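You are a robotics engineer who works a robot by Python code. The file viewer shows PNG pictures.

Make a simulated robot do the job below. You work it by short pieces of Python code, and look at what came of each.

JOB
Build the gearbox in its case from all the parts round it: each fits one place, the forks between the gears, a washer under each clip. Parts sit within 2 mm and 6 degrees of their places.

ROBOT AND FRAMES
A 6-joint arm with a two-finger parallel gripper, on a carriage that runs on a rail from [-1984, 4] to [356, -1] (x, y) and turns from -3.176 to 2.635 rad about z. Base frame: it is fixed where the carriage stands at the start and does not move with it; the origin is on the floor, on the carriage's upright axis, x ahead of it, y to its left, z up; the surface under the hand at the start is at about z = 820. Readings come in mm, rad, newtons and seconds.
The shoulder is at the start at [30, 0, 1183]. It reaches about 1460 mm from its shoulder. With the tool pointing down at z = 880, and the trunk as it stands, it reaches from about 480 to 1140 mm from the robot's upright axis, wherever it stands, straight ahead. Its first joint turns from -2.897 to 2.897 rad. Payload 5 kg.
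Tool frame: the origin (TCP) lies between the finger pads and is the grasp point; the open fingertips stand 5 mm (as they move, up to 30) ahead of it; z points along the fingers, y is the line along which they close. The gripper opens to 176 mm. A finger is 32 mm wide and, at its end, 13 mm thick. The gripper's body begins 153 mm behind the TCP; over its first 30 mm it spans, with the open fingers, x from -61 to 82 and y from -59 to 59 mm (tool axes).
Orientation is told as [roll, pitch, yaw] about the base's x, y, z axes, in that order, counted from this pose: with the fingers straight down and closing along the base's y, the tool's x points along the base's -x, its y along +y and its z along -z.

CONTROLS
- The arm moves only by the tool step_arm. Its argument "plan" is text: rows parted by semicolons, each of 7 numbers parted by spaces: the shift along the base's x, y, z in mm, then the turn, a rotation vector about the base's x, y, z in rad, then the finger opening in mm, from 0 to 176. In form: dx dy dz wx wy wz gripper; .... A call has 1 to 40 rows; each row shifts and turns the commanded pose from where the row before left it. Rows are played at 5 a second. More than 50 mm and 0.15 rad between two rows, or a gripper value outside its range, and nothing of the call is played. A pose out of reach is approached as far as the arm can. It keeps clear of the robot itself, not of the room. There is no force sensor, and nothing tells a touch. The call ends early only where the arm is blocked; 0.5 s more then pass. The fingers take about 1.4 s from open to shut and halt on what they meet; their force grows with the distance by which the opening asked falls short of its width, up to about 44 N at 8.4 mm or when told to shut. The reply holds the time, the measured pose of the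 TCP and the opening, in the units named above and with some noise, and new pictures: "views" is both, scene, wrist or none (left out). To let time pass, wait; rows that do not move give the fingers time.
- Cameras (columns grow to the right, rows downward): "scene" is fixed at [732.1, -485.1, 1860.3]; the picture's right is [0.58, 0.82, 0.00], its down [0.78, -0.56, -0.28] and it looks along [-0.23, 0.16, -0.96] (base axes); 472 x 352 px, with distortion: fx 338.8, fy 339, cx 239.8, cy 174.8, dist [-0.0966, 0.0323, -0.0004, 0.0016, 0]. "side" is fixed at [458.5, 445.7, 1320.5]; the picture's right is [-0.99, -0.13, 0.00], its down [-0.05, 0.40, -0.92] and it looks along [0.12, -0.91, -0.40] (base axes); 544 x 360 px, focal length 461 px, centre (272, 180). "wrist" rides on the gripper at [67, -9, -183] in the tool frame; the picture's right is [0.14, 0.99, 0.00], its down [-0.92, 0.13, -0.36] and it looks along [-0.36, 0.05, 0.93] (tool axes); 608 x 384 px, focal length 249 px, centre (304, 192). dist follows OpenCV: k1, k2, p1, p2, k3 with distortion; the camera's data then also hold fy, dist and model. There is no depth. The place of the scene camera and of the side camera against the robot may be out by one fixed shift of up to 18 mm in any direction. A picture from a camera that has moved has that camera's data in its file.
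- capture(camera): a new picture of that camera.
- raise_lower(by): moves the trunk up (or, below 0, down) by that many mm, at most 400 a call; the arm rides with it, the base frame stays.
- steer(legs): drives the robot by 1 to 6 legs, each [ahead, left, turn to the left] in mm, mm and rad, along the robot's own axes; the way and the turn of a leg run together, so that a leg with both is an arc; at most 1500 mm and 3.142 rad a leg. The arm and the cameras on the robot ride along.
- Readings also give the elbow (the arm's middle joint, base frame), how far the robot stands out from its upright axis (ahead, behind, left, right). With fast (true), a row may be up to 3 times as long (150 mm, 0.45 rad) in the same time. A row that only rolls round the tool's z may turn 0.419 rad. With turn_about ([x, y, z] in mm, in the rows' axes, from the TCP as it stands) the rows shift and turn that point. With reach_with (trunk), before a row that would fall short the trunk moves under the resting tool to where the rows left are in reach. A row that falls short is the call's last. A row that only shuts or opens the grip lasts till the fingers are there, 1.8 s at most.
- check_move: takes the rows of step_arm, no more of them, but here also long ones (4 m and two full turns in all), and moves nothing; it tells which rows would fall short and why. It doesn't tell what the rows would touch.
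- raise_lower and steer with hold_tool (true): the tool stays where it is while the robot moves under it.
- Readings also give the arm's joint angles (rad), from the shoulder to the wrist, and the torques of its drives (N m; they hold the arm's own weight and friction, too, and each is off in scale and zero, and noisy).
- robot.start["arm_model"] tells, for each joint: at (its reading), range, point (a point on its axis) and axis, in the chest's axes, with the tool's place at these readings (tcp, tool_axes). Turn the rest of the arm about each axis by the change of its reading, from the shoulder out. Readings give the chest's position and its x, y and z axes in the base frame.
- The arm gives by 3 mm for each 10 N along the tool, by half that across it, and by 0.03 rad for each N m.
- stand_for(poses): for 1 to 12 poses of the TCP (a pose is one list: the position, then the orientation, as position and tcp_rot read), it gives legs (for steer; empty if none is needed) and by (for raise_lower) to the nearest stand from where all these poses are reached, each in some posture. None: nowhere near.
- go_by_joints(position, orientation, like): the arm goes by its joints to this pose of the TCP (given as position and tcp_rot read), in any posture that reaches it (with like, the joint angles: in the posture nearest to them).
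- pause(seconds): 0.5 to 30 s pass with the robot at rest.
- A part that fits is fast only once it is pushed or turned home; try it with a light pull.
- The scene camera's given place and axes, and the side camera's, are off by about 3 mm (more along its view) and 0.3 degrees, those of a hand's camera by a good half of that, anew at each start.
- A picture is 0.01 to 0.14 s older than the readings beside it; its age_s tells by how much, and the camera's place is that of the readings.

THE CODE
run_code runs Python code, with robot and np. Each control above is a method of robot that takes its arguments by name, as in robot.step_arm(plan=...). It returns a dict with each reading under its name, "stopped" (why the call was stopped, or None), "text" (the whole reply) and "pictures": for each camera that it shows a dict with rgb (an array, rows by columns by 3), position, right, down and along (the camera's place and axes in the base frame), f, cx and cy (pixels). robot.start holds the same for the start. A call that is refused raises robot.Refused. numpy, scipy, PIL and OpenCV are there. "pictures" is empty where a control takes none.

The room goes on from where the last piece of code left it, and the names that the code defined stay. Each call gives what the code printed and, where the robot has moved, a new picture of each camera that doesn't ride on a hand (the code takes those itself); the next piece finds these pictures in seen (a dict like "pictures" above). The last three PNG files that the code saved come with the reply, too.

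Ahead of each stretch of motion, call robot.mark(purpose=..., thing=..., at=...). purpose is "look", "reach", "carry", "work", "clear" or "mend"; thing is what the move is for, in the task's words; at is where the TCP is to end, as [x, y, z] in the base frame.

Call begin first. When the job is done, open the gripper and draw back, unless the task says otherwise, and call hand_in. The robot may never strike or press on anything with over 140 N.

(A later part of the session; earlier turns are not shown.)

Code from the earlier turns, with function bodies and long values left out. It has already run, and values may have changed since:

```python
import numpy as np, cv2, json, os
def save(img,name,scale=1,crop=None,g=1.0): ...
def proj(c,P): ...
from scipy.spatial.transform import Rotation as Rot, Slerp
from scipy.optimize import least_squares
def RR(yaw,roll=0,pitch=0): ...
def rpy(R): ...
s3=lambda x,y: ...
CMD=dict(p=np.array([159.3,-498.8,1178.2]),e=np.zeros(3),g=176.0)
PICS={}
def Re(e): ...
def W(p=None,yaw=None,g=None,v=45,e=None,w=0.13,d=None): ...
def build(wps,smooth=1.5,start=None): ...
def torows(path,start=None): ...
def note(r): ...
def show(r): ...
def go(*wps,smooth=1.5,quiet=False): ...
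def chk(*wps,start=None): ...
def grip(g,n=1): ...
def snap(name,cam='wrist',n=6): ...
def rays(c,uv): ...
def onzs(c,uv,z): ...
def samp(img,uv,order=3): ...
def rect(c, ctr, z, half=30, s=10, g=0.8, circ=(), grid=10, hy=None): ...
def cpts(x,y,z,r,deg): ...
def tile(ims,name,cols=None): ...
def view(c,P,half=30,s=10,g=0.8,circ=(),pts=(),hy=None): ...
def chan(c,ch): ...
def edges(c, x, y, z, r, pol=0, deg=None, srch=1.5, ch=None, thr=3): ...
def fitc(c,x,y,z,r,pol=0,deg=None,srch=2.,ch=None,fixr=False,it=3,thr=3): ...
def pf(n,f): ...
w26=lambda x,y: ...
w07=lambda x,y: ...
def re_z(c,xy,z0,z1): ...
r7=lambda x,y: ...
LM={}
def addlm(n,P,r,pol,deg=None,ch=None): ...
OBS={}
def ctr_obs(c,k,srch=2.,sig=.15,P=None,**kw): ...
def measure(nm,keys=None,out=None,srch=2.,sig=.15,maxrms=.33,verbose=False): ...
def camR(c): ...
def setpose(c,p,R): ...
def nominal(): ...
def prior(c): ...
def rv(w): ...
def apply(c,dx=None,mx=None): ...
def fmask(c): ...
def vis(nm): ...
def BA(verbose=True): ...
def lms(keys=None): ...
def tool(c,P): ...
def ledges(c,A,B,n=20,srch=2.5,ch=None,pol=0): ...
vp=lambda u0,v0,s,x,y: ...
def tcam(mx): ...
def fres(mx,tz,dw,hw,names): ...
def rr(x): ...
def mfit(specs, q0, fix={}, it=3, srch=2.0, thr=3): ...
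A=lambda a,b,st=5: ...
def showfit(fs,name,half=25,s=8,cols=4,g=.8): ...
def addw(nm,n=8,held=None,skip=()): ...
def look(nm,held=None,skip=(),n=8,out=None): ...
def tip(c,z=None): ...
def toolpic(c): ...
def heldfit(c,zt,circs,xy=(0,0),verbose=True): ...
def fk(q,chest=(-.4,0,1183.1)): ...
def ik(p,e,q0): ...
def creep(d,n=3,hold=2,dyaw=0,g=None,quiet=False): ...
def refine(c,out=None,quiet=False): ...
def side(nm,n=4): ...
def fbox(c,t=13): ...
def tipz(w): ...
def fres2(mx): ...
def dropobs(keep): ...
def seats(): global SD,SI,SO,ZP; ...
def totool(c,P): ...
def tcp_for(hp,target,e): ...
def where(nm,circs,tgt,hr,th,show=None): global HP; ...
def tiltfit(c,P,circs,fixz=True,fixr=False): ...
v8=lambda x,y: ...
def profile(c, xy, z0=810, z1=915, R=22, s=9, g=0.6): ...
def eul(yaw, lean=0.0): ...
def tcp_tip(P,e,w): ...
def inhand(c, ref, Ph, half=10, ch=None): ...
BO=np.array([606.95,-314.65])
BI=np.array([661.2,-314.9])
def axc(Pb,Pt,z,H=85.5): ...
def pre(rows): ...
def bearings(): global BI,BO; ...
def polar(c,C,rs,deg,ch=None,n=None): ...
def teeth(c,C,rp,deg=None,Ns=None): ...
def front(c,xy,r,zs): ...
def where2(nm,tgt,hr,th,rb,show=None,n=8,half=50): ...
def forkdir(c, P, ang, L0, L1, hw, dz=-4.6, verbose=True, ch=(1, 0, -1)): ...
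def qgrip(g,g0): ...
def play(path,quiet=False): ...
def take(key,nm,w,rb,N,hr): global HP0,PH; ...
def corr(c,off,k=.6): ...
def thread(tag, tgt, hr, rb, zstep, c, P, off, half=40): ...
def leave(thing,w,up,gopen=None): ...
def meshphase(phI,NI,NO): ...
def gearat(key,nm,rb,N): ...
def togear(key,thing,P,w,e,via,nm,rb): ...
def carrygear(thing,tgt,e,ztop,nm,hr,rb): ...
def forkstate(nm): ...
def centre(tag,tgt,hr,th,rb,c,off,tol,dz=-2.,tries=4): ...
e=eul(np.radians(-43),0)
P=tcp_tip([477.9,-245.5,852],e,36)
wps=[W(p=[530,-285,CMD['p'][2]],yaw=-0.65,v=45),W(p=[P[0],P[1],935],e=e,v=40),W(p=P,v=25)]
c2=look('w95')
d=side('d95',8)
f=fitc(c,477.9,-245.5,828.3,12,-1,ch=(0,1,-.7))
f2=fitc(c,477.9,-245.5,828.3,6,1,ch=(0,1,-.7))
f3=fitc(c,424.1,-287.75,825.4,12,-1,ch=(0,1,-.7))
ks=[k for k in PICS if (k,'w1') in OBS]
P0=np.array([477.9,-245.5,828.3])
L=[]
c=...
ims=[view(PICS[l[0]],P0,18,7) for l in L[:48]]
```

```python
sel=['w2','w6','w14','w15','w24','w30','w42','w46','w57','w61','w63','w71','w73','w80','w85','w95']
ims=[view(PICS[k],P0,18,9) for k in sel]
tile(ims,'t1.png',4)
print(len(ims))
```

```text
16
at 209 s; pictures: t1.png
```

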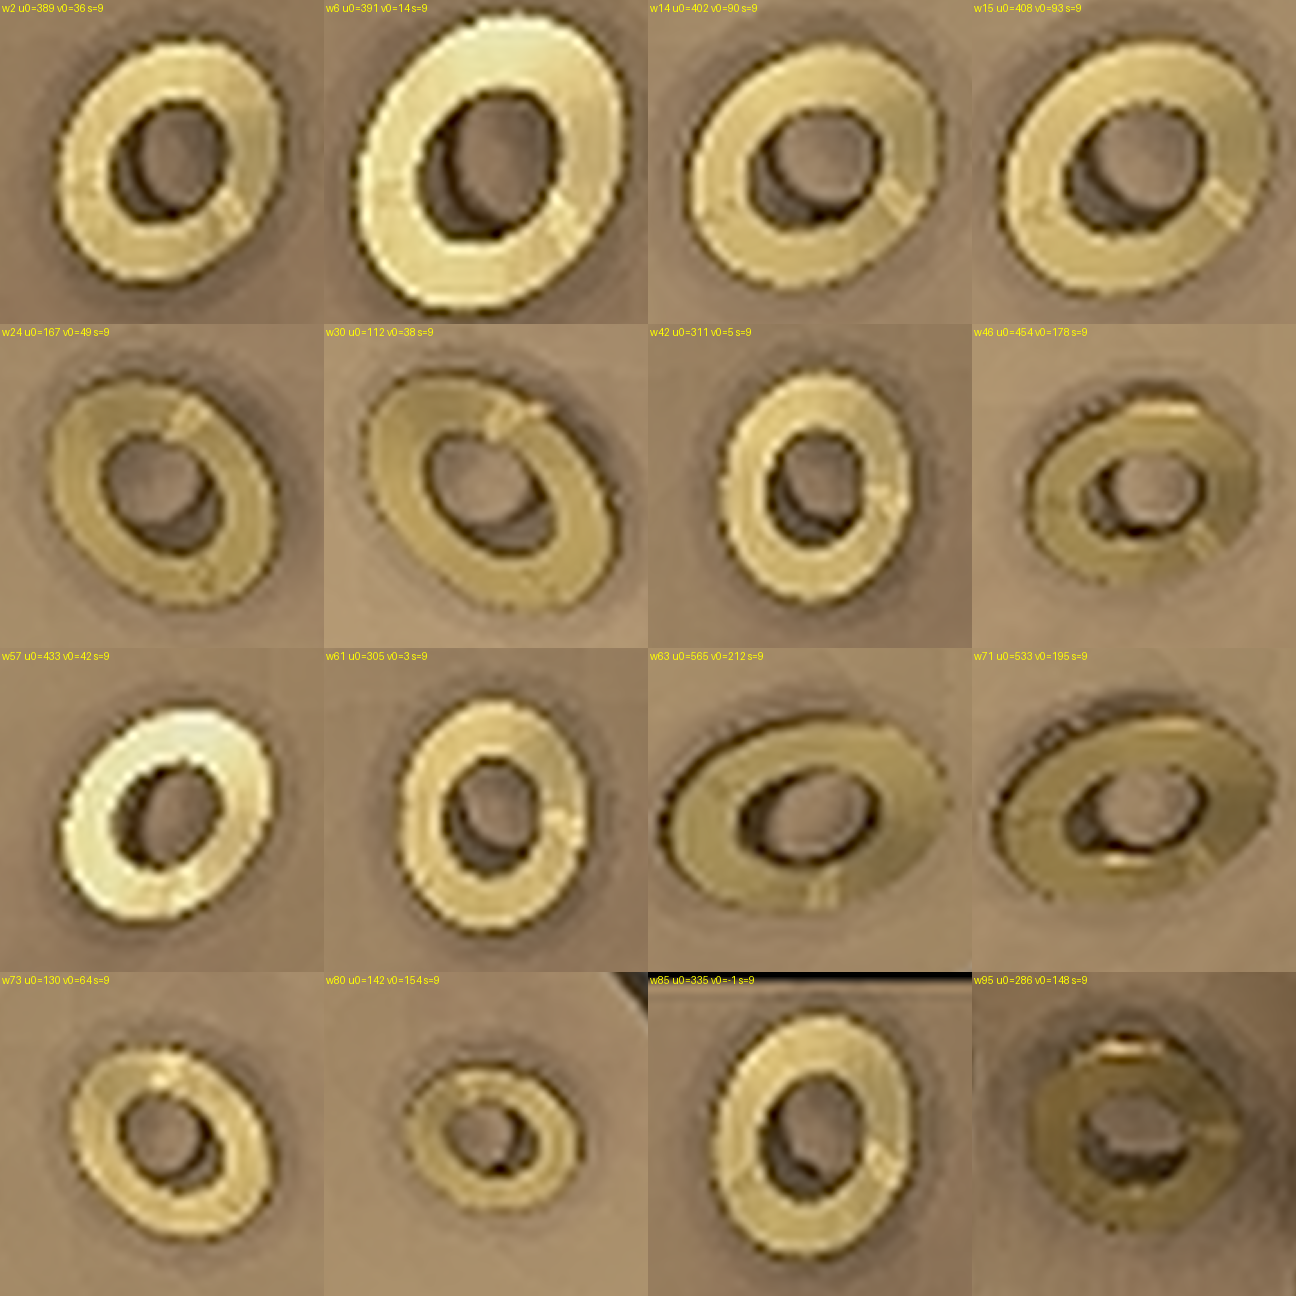

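```python
def tcirc(q,r,deg):
    R=Rot.from_rotvec([q[3],q[4],0]).as_matrix(); a=np.radians(deg)
    return q[:3]+np.c_[r*np.cos(a),r*np.sin(a),0*a]@R.T
def tedges(c,q,r,pol,deg,srch,ch,thr=3):
    uv=proj(c,tcirc(q,r,deg)); t=proj(c,tcirc(q,r,deg+1))-proj(c,tcirc(q,r,deg-1)); n=np.stack([t[:,1],-t[:,0]],-1); n/=np.linalg.norm(n,axis=1)[:,None]
    o=proj(c,tcirc(q,r+.1,deg))-uv; n*=np.sign((n*o).sum(1))[:,None]
    ss=np.arange(-srch-.5,srch+.501,.05); Q=uv[:,None,:]+ss[None,:,None]*n[:,None,:]
    I=samp(chan(c,ch),Q); G=(I[:,20:]-I[:,:-20])*pol; s2=ss[10:-10]
    k=G.argmax(1); m=G.max(1); ok=(k>0)&(k<G.shape[1]-1)&(m>thr)
    return deg[ok],(uv+s2[k][:,None]*n)[ok],n[ok]
def tfit(keys,q,rs,pols,ch,it=4,srch=2.5,free_shift=True):
    q=np.array(q,float); rs=np.array(rs,float); deg=np.arange(0,360,6.); sh=np.zeros((len(keys),2))
    for i in range(it):
        E=[(ki,j,*tedges(PICS[k],q,rs[j],pols[j],deg,srch if i<2 else 1.3,ch)) for ki,k in enumerate(keys) for j in range(len(rs))]
        def f(x):
            qq=x[:5]; rr=x[5:5+len(rs)]; ss=x[5+len(rs):].reshape(-1,2)
            return np.r_[np.concatenate([((uv-proj(PICS[keys[ki]],tcirc(qq,rr[j],dg))-ss[ki])*n).sum(1) for ki,j,dg,uv,n in E]),ss.ravel()*(1. if free_shift else 100)]
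        s=least_squares(f,np.r_[q,rs,sh.ravel()],loss='soft_l1',f_scale=.2); q=s.x[:5]; rs=s.x[5:5+len(rs)]; sh=s.x[5+len(rs):].reshape(-1,2)
    n=Rot.from_rotvec([q[3],q[4],0]).apply([0,0,1])
    print('ctr',q[:3],'r',rs,'tilt %.1f deg, falls toward %.0f'%(np.degrees(np.arccos(n[2])),np.degrees(np.arctan2(n[1],n[0]))),'rms %.2f'%np.sqrt(np.mean(s.fun**2)))
    return q,rs,sh
keys=['w2','w6','w14','w15','w24','w30','w42','w46','w57','w61','w73','w80','w85']
q1,r1,sh=tfit(keys,[477.9,-245.5,828.3,.15,.15],[11.6,6.2],[-1,1],(0,1,-.9))
print(np.round(sh,1).tolist())
tile([view(PICS[k],P0,18,11,pts=[tcirc(q1,r,np.arange(0,360,10.)) for r in r1]) for k in ['w14','w24','w46','w57','w71','w95','d95','w63']],'t2.png',4)
```

```text
ctr [ 478.05 -245.78  828.62] r [11.46  6.25] tilt 15.0 deg, falls toward -52 rms 0.18
[[0.0, 0.1], [-0.1, 0.3], [0.1, 0.0], [-0.0, -0.2], [0.0, 0.0], [0.0, 0.1], [0.0, 0.1], [0.3, -0.0], [-0.0, 0.0], [0.1, -0.1], [0.1, -0.0], [-0.1, -0.0], [0.1, -0.0]]
at 209 s; pictures: t2.png
```

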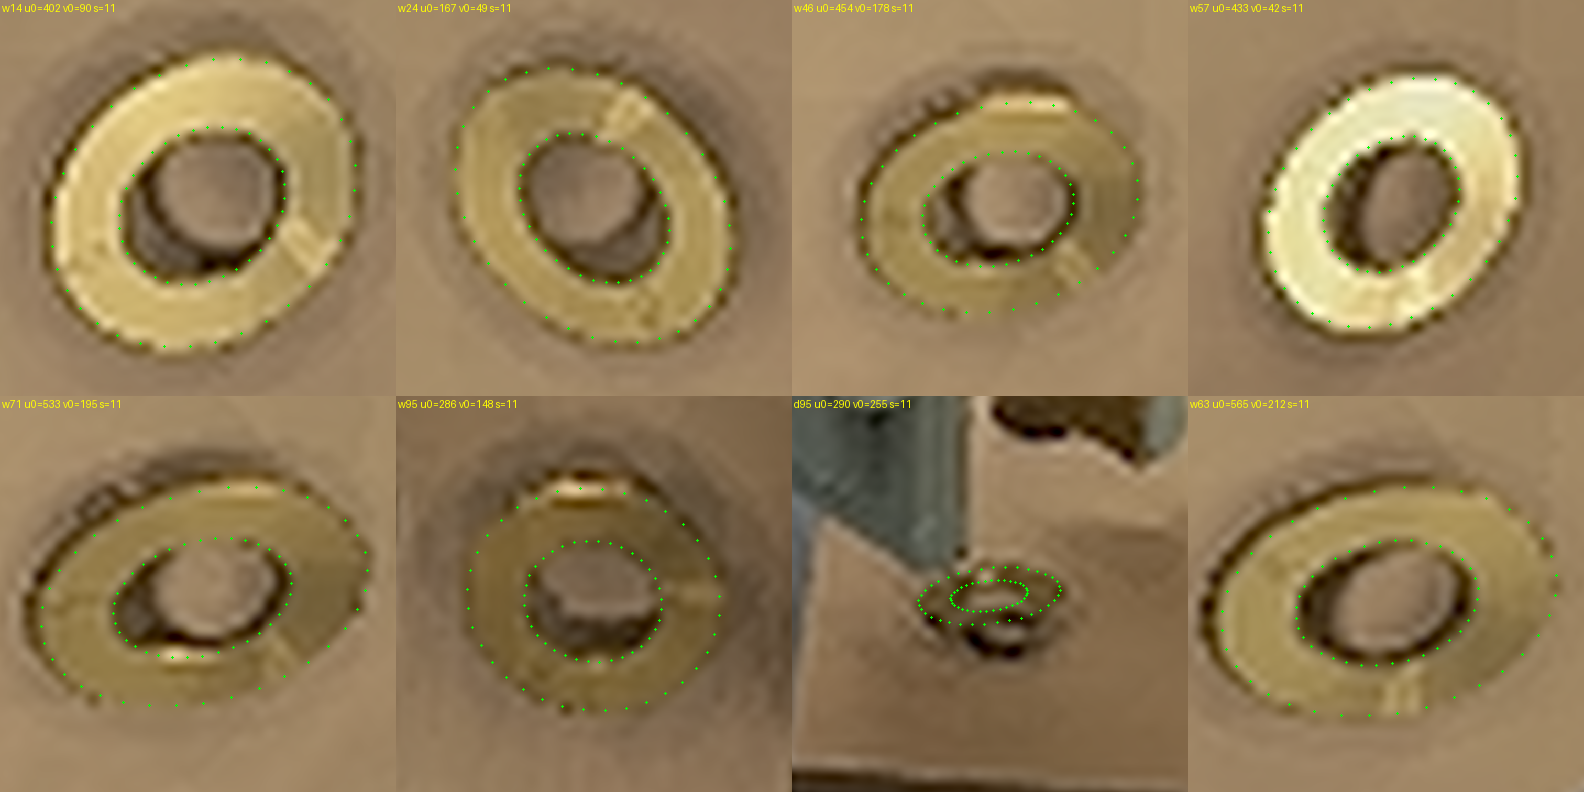

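```python
ims=[rect(PICS[k],[476,-244],828.3,16,12,g=.7,grid=5) for k in ['w6','w15','w24','w33','w47','w57','w71','w95']]
tile(ims,'t1.png',4)
ds=[k for k in PICS if PICS[k].get('cam')=='side']
print(ds)
ims=[view(PICS[k],[475,-243,826],13,24,g=.7) for k in [ds[0],ds[-3],ds[-2]]]
tile(ims,'t2.png',3)
```

```text
['d1', 'd2', 'd3', 'D0', 'd11', 'd12', 'd22', 'd23', 'd24', 'd26', 'd27', 'd30', 'd33', 'd34', 'd36', 'd38', 'd39', 'd46', 'd53', 'd54', 'd63', 'd67', 'd71', 'd77', 'd78', 'd83', 'd87', 'd93', 'd95']
at 209 s; pictures: t1.png, t2.png
```

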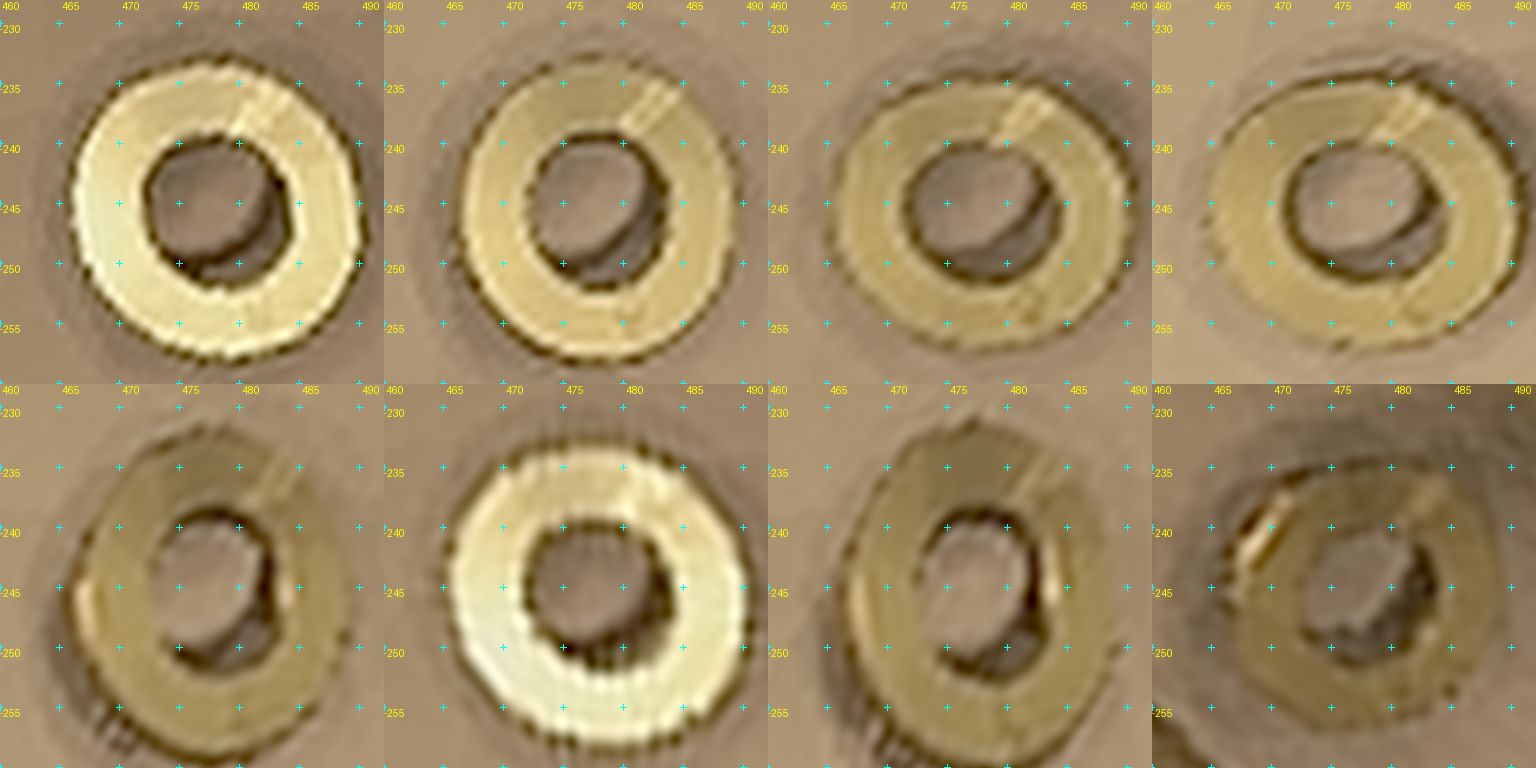

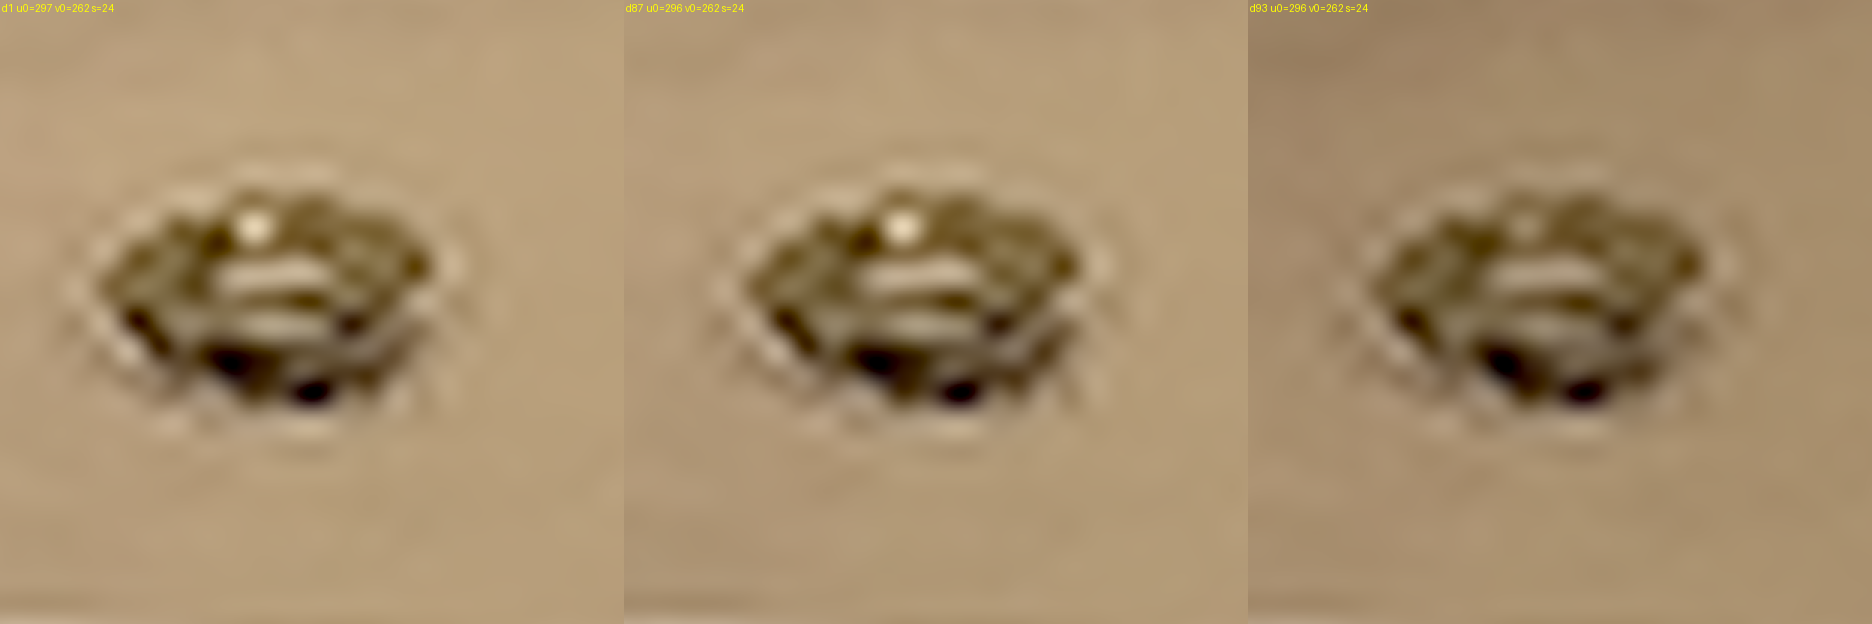

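```python
n1=Rot.from_rotvec([q1[3],q1[4],0]).apply([0,0,1])
for s in (1,-1):
    e=eul(np.radians(-52),s*np.radians(15)); print(s,e,Re(e)[:,2],Re(e)[:,0],-n1)
e=[eul(np.radians(-52),s*np.radians(15)) for s in (1,-1)]
e=min(e,key=lambda e:np.linalg.norm(Re(e)[:,2]+n1))
HPW=np.array([-8.5,0,tipz(23.5)-3.0])
Pg=tcp_for(HPW,q1[:3],e); print('Pg',Pg)
Pp=Pg-Re(e)[:,2]*10
wps=[W(p=Pp,e=e,v=15,w=.1)]
print(chk(*wps))
go(*wps)
LM['w1']['alive']=False
c=look('w96')
print('washer in tool',totool(c,q1[:3]),'want',HPW)
view(c,q1[:3],45,10,pts=[tcirc(q1,r,np.arange(0,360,10.)) for r in r1]).save('t1.png')
```

```text
1 [ 0.   -0.26 -0.91] [ 0.16 -0.2  -0.97] [-0.59  0.76 -0.26] [-0.16  0.2  -0.97]
-1 [-0.    0.26 -0.91] [-0.16  0.2  -0.97] [-0.59  0.76  0.26] [-0.16  0.2  -0.97]
Pg [ 477.67 -245.3   859.17]
every row is in reach
t=210.7 pos [ 480.3 -246.5  868.2] err [ 1.04  0.84 -0.63] rot [-0.005, 0.262, -0.912] rerr(mrad) [-3.  4. -3.] w 35.9 tau [0.5, -51.25, 2.0, -7.23, 0.38, 0.57, -0.09] 
w96 pt [ 480.63 -247.08  868.15] err [ 1.36  0.26 -0.68] rerr [-2.  4. -4.] dx [-0.  -0.8  0.   0.1 -0.3 -0.1] n 2 rms 0.02
washer in tool [-7.74 -1.06 38.85] want [-8.5   0.   29.34]
at 211 s; pictures: scene, side, t1.png
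```

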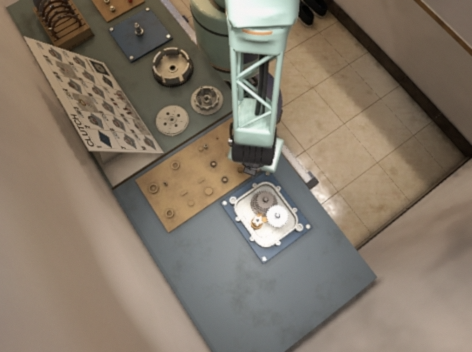

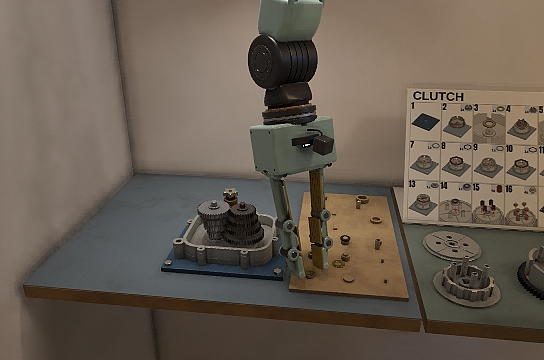

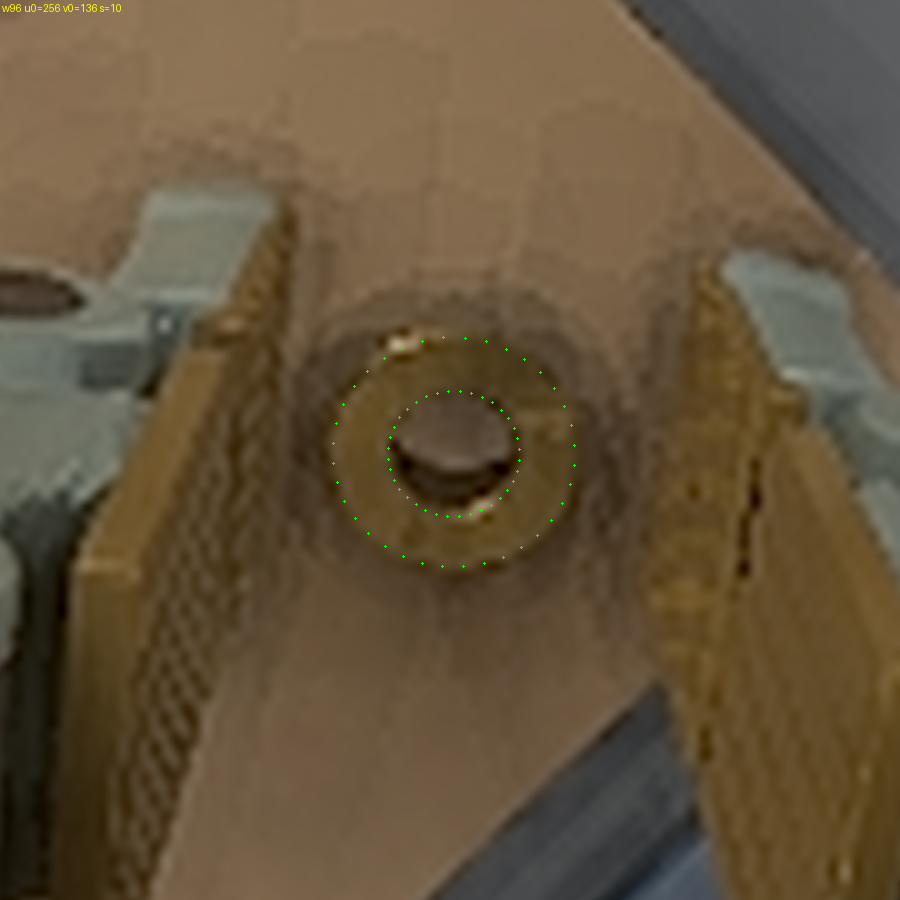

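```python
dl=c['Rt']@(totool(c,q1[:3])-HPW); print(dl)
creep(dl,3,1)
c=look('w97'); print('washer in tool',totool(c,q1[:3]),'want',HPW, 'low corner z',tool(c,[-16,0,tipz(36)])[0])
view(c,q1[:3],45,10,pts=[tcirc(q1,r,np.arange(0,360,10.)) for r in r1]).save('t1.png')
```

```text
[-2.83  1.86 -8.98]
t=211.6 pos [ 476.9 -245.1  860.8] err [0.47 0.38 0.95] rot [-0.003, 0.261, -0.912] rerr(mrad) [-2.  2. -4.] w 35.9 tau [-0.29, -51.25, 1.39, -5.75, 0.25, 0.37, 0.07] 
w97 pt [ 477.   -245.74  860.49] err [ 0.57 -0.26  0.64] rerr [-3.  2. -3.] dx [-0.3 -0.9 -0.2  0.1 -0.1  0.4] n 2 rms 0.03
washer in tool [-8.86  0.9  30.61] want [-8.5   0.   29.34] low corner z [ 481.17 -251.29  824.4 ]
at 212 s; pictures: scene, side, t1.png
```

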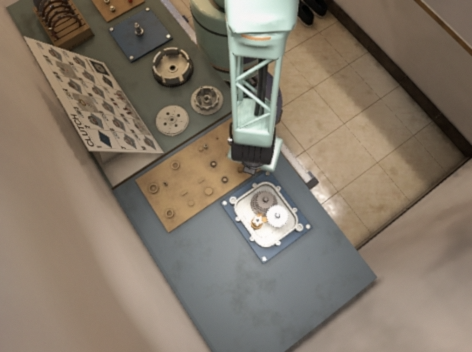

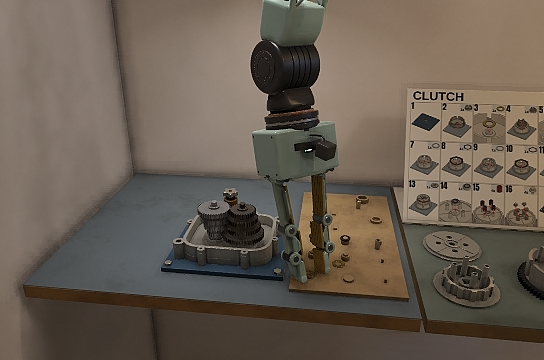

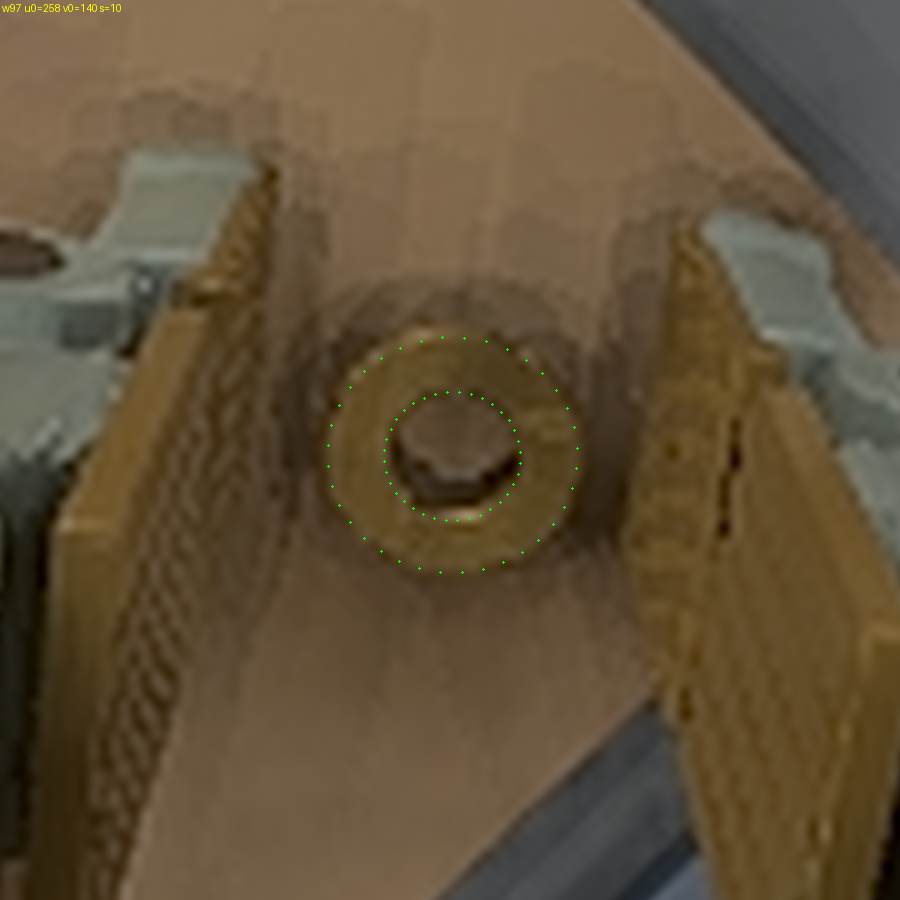

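```python
dl=c['Rt']@np.array([0,.7,1.5])
P1,st=pre([(dl*.6,30),(dl,25),(dl,19),(dl,19),(dl,19)])
play(P1)
c=look('w98'); print('washer (old place) in tool',totool(c,q1[:3]),'tipz',tipz(c['w']), 'low corner z',tool(c,[-16,0,tipz(c['w'])])[0])
view(c,q1[:3],35,12,pts=[tcirc(q1,r,np.arange(0,360,10.)) for r in r1]).save('t1.png')
```

```text
t=213.0 pos [ 477.5 -244.4  859.8] err [0.76 0.35 1.4 ] rot [-0.003, 0.26, -0.911] rerr(mrad) [-3.  1. -3.] w 24.2 tau [1.05, -49.39, 0.07, -4.95, 0.46, 0.47, 0.0] 
w98 pt [ 477.03 -245.26  859.45] err [ 0.29 -0.51  1.05] rerr [-3.  1. -1.] dx [ 0.2 -0.2  0.1 -0.4  0.1  0.7] n 1 rms 0.02
washer (old place) in tool [-8.93  0.56 29.52] tipz 32.39685387697701 low corner z [ 481.35 -250.94  824.03]
at 213 s; pictures: scene, side, t1.png
```

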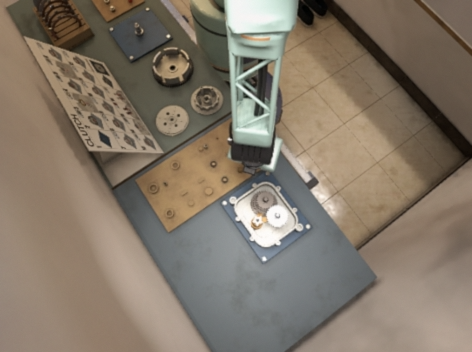

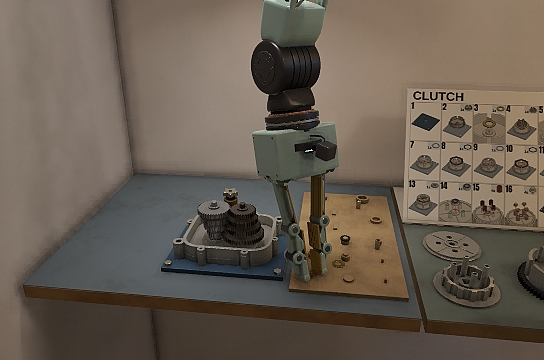

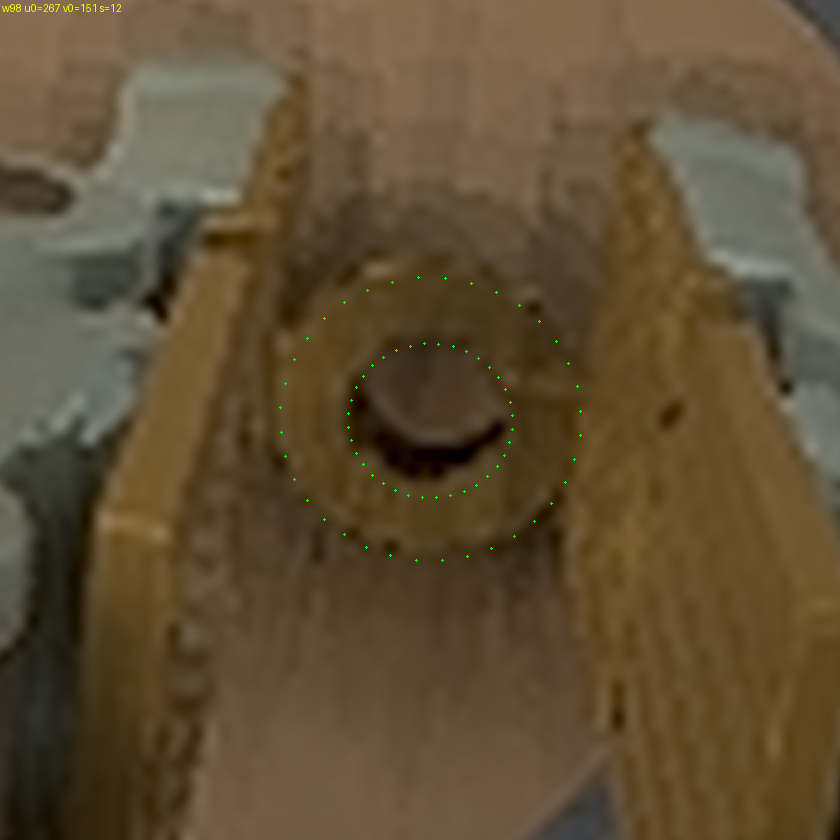

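```python
HP0=np.array([-8.3,0,29.5])
e=eul(np.radians(-45),0)
Pt=tcp_for(HP0,[BO[0],BO[1],933.5],e)
wps=[W(d=[0,0,18],v=15),W(p=[505,-258,950],e=(CMD['e']+e)/2,v=40),W(p=[560,-288,972],e=e,v=40),W(p=Pt+[0,0,4],v=30),W(p=Pt,v=8)]
print(chk(*wps))
robot.mark(purpose='carry',thing='washer',at=list(np.round(tcp_for(HP0,[BO[0],BO[1],917],e),1)))
go(*wps)
c=look('w99',held=(12,28,32)); d=side('d99')
P=tool(c,HP0)[0]; print(P,P[:2]-BO[:2])
tile([view(c,P,35,12,circ=[(*P,12),(*P,6)]),view(d,P,35,12)],'t1.png')
```

```text
every row is in reach
t=215.3 pos [ 601.8 -309.7  962.4] err [ 0.47 -0.92 -0.6 ] rot [0.002, -0.002, -0.788] rerr(mrad) [-0. -3. -3.] w 24.2 tau [0.79, -51.49, 2.47, -10.96, 0.5, -0.5, 0.05] 
w99 pt [ 601.52 -310.21  962.74] err [ 0.19 -1.43 -0.26] rerr [-1. -1. -3.] dx [-0.7 -0.3  0.8 -1.1  0.9 -0.7] n 12 rms 0.09
[ 607.42 -316.14  933.25] [ 0.22 -1.49]
at 215 s; pictures: scene, side, t1.png
```

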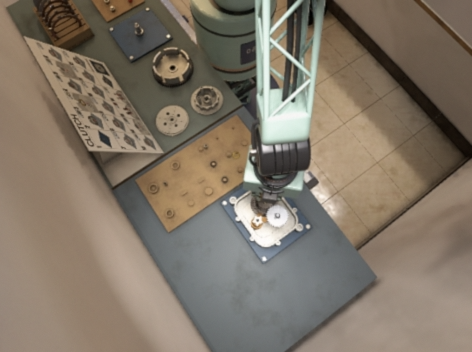

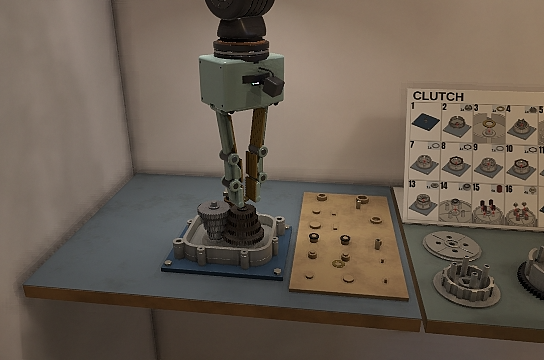

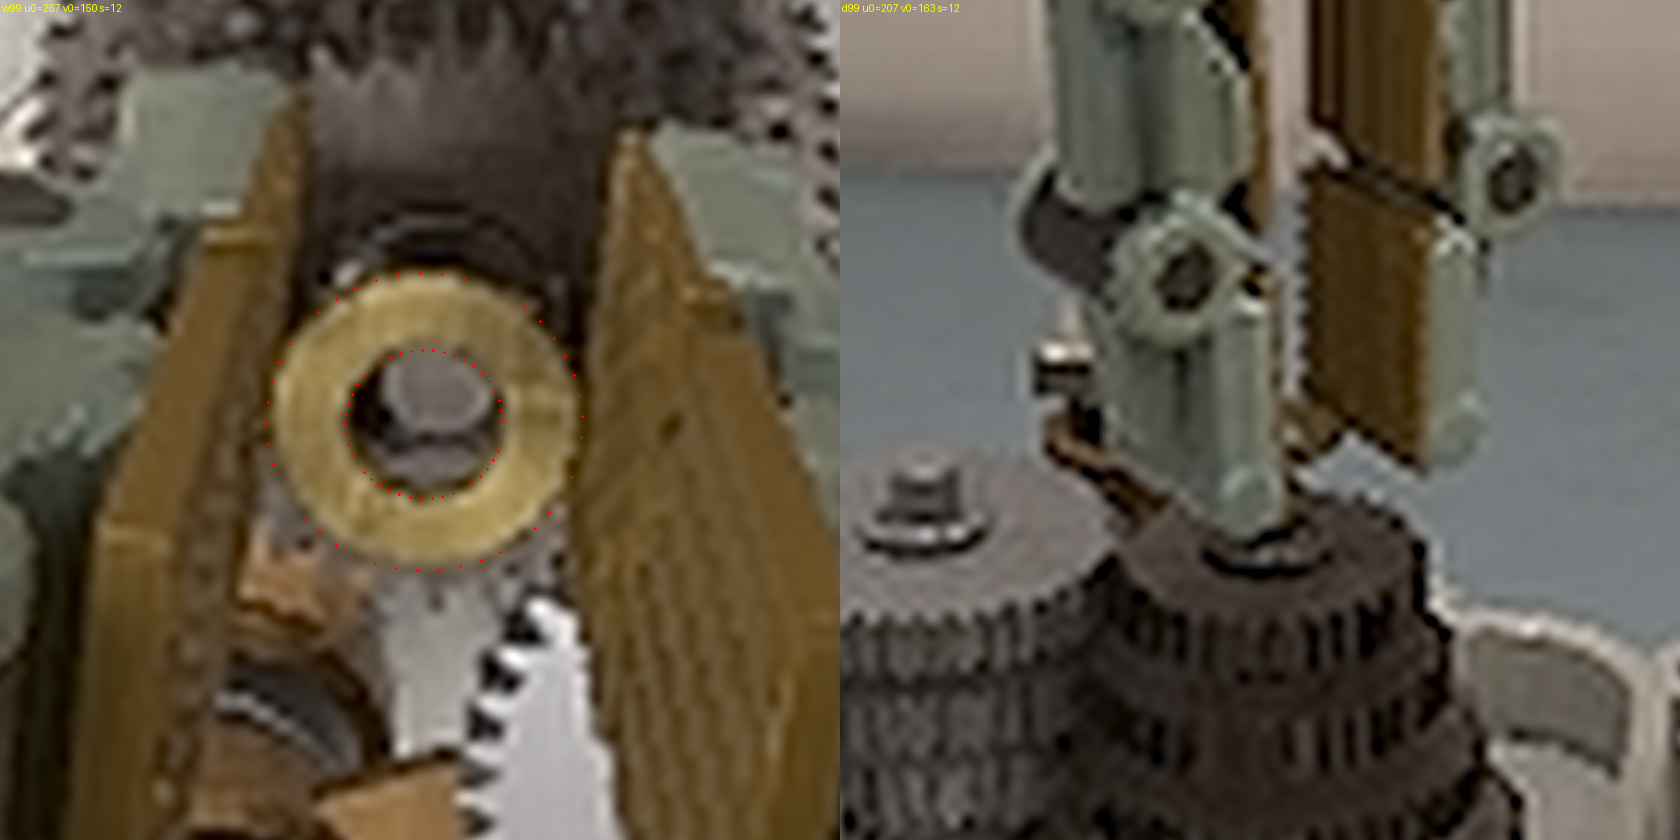

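```python
c=PICS['w99']; P=tool(c,HP0)[0]
f=fitc(c,*P,11.5,-1,ch=(0,1,-.9)); pf('outer',f); f2=fitc(c,*P,6.2,1,ch=(0,1,-.9)); pf('inner',f2)
print(totool(c,f['c'][:3]),totool(c,f2['c'][:3]))
# shape of ellipse
for ff in (f,f2):
    Q=onzs(c,ff['uv'],P[2]); T=np.array([totool(c,q) for q in Q])[:,:2]; T-=totool(c,ff['c'][:3])[:2]
    a=np.arctan2(T[:,1],T[:,0]); rho=np.hypot(*T.T); Am=np.c_[np.ones_like(a),np.cos(a),np.sin(a),np.cos(2*a),np.sin(2*a)]
    print(np.round(np.linalg.lstsq(Am,rho,rcond=None)[0],2))
c0=PICS['w94']
for k,B in (('O',BO),('I',BI)):
    for kk in ['w94','w93','w89','w88','w99']:
        try:
            g=fitc(PICS[kk],B[0],B[1],923.5,4.4,-1,srch=1.5); pf(k+' '+kk,g)
        except Exception as ex: print(k,kk,ex)
tile([view(PICS[kk],[B[0],B[1],920],20,10,circ=[(B[0],B[1],923.5,4.4),(B[0],B[1],915,10)]) for B in (BO,BI) for kk in ['w94','w93','w88','w99']],'t1.png',4)
```

```text
outer [ 607.07 -315.82  933.25   11.62] d=23.24 rms 0.22 72
inner [ 607.2  -315.79  933.25    6.16] d=12.33 rms 0.20 72
[-7.83 -0.02 29.5 ] [-7.9   0.09 29.5 ]
[11.63  0.04  0.    0.15  0.01]
[ 6.16 -0.02  0.    0.2   0.01]
O w94 [ 607.61 -314.35  923.5     4.61] d=9.22 rms 0.17 72
O w93 [ 607.57 -314.15  923.5     4.55] d=9.09 rms 0.17 69
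O w89 [ 607.48 -314.23  923.5     4.65] d=9.29 rms 0.33 72
numpy/_core/fromnumeric.py:3860: RuntimeWarning: Mean of empty slice.
  return _methods._mean(a, axis=axis, dtype=dtype,
numpy/_core/_methods.py:144: RuntimeWarning: invalid value encountered in scalar divide
  ret = ret.dtype.type(ret / rcount)
O w88 [ 607.2  -314.65  923.5     4.4 ] d=8.80 rms nan 0
O w99 [ 607.46 -314.78  923.5     4.83] d=9.66 rms 0.35 53
I w94 [ 660.98 -313.94  923.5     3.94] d=7.89 rms 0.38 62
I w93 [ 661.24 -314.14  923.5     4.81] d=9.63 rms 0.49 59
I w89 [ 661.32 -313.9   923.5     4.49] d=8.99 rms 0.48 68
I w88 [ 661.02 -314.48  923.5     4.76] d=9.53 rms 0.35 35
I w99 [ 661.71 -314.94  923.5     4.8 ] d=9.60 rms 0.46 25
at 215 s; pictures: t1.png
```

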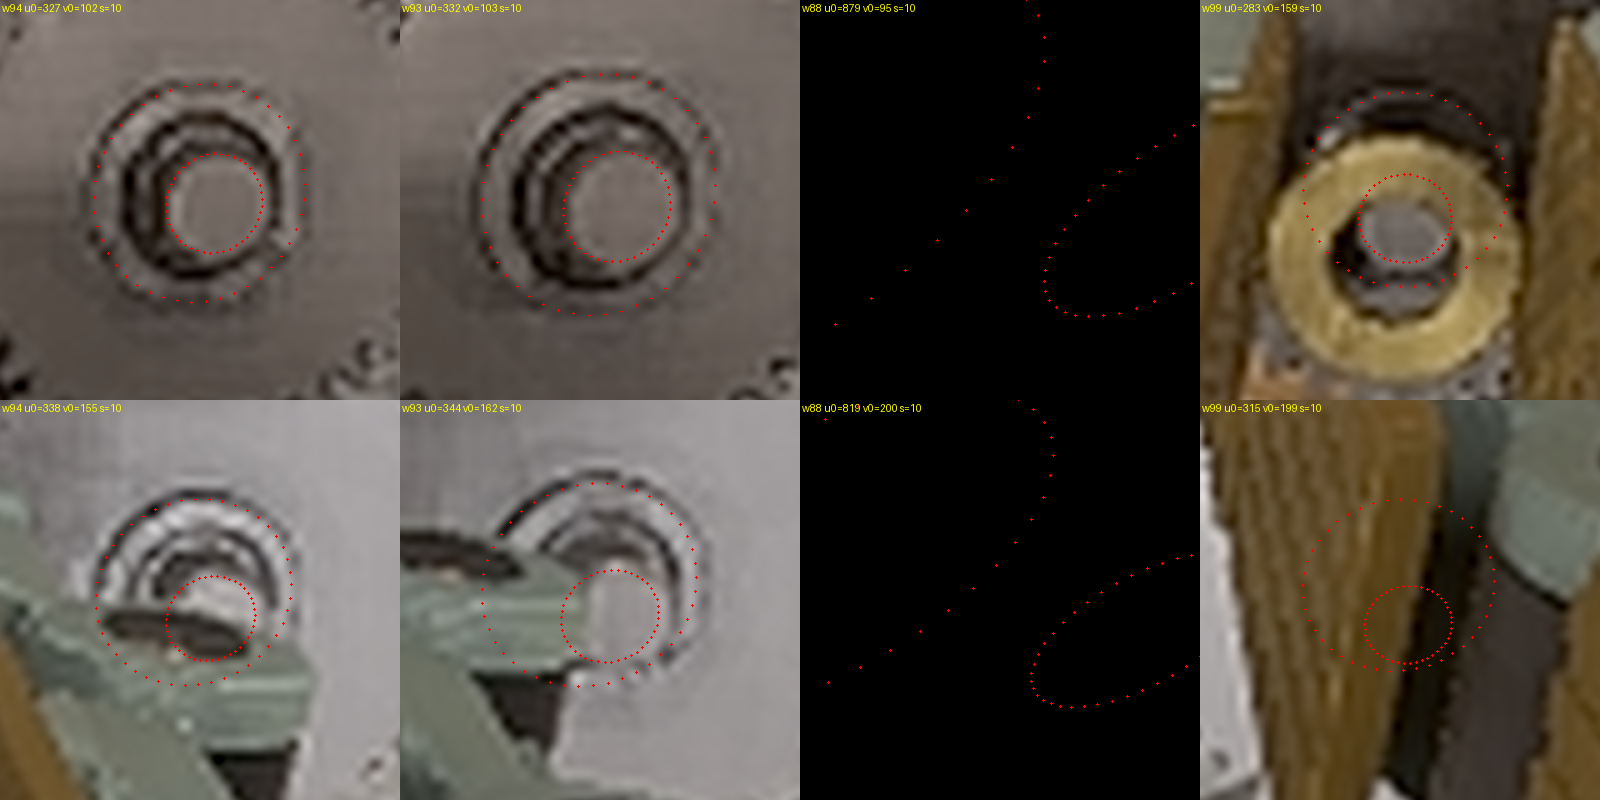

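```python
HP0=np.array([-8.1,0,29.5]); TO=np.array([607.4,-314.5])
def whw(nm,tgt,r=12,th=2,show='t1.png',fit=None):
    c=look(nm,held=(r,HP0[2]-1,HP0[2]+th)); P=tool(c,HP0)[0]; off=P[:2]-tgt[:2]
    s=''
    if fit:
        try:
            f=fitc(c,*P,fit[0],fit[1],ch=fit[2],srch=1.5); s=' | fit in tool %s d %.2f rms %.2f'%(np.round(totool(c,f['c'][:3]),2),2*f['c'][3],f['rms'])
        except Exception as ex: s=str(ex)
    print('held top',P,'OFF',off,'bottom %.2f tips %.2f'%(P[2]-th,tip(c)[2]),s)
    if show: view(c,P,32,13,circ=[(*P,r)]).save(show)
    return c,P,off
FW=(11.5,-1,(0,1,-.9))
off=tool(PICS['w99'],HP0)[0][:2]-TO
creep([*(-off*.8),-6],3,2)
c,P,off=whw('w100',TO,fit=FW)
```

```text
t=216.3 pos [ 601.  -308.7  956.6] err [-0.43 -1.12 -0.4 ] rot [0.002, 0.0, -0.788] rerr(mrad) [ 1. -1. -3.] w 24.2 tau [0.25, -52.4, 1.46, -11.99, 0.36, -0.26, -0.01] 
w100 pt [ 601.23 -308.25  956.52] err [-0.2  -0.66 -0.48] rerr [-0. -1. -3.] dx [-0.1 -0.1 -0.2 -0.8  0.5 -0.5] n 12 rms 0.11
held top [ 606.98 -314.    927.03] OFF [-0.42  0.5 ] bottom 925.03 tips 924.12  | fit in tool [-7.87 -0.04 29.5 ] d 23.20 rms 0.20
at 216 s; pictures: scene, side, t1.png
```

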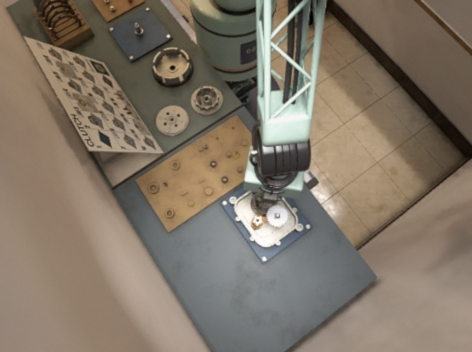

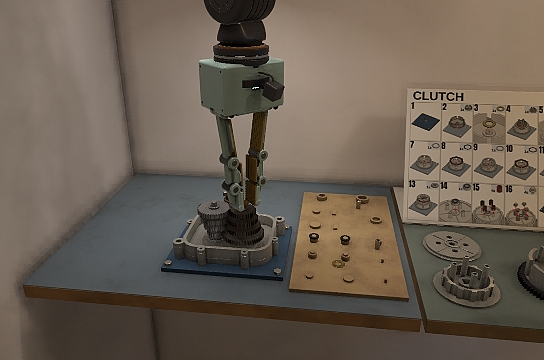

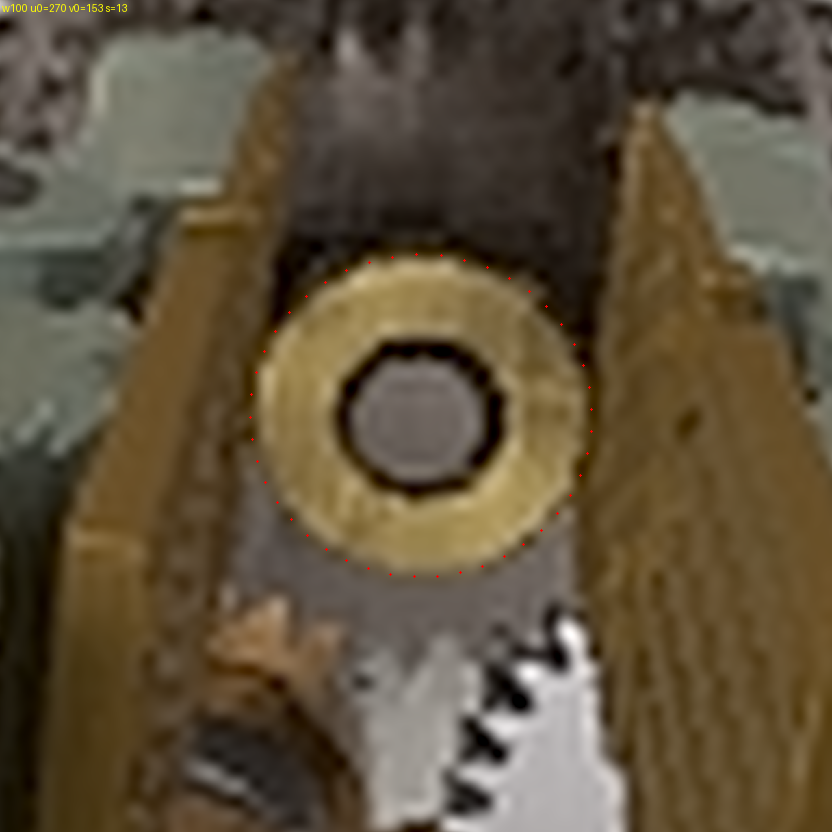

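```python
P1,st=pre([([.5,-.55,-.6],19),([.55,-.6,-1.5],19),([.55,-.6,-3],19),([.55,-.6,-4.5],19),([.55,-.6,-4.5],19)])
play(P1)
c,P,off=whw('w101',TO,fit=FW)
```

```text
t=217.5 pos [ 601.7 -310.3  953.3] err [-0.28 -2.12  0.8 ] rot [0.0, 0.0, -0.788] rerr(mrad) [ 0.  0. -3.] w 24.2 tau [0.42, -54.39, 2.25, -12.26, 0.45, -0.6, -0.08] 
w101 pt [ 602.21 -309.42  952.03] err [ 0.23 -1.24 -0.47] rerr [ 0. -1. -4.] dx [ 0.8  0.5 -1.5  0.1  0.  -0.9] n 12 rms 0.10
held top [ 607.94 -315.17  922.54] OFF [ 0.54 -0.67] bottom 920.54 tips 919.64  | fit in tool [-7.82 -0.09 29.5 ] d 23.29 rms 0.21
at 217 s; pictures: scene, side, t1.png
```

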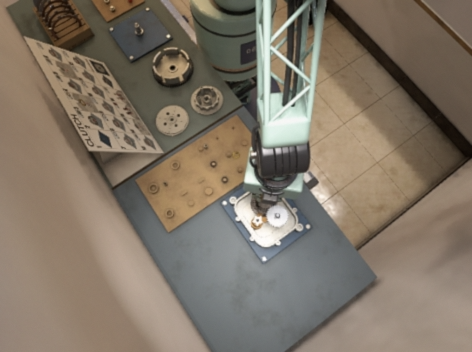

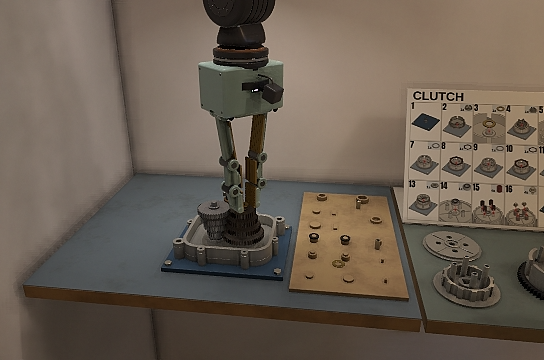

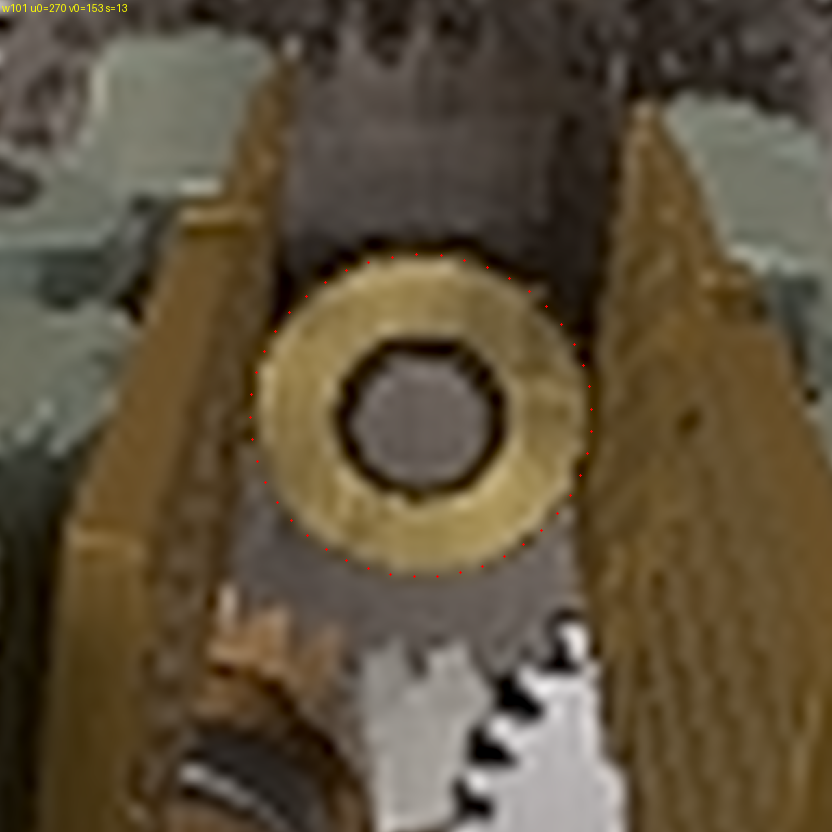

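```python
creep([-.2,.3,-5.5],3,1)
c,P,off=whw('w102',TO,fit=FW)
```

```text
t=218.3 pos [ 602.7 -310.4  947.2] err [ 0.92 -2.52  0.2 ] rot [0.0, 0.0, -0.788] rerr(mrad) [ 0.  0. -3.] w 24.2 tau [0.21, -51.74, 1.53, -11.92, 0.47, -0.73, 0.06] 
w102 pt [ 602.28 -309.52  947.47] err [ 0.5  -1.64  0.47] rerr [ 0.  0. -4.] dx [ 0.2  0.3 -0.1  0.3  0.5 -0.1] n 12 rms 0.08
held top [ 607.98 -315.26  917.96] OFF [ 0.58 -0.76] bottom 915.96 tips 915.07  | fit in tool [-7.92 -0.06 29.5 ] d 23.12 rms 0.22
at 218 s; pictures: scene, side, t1.png
```

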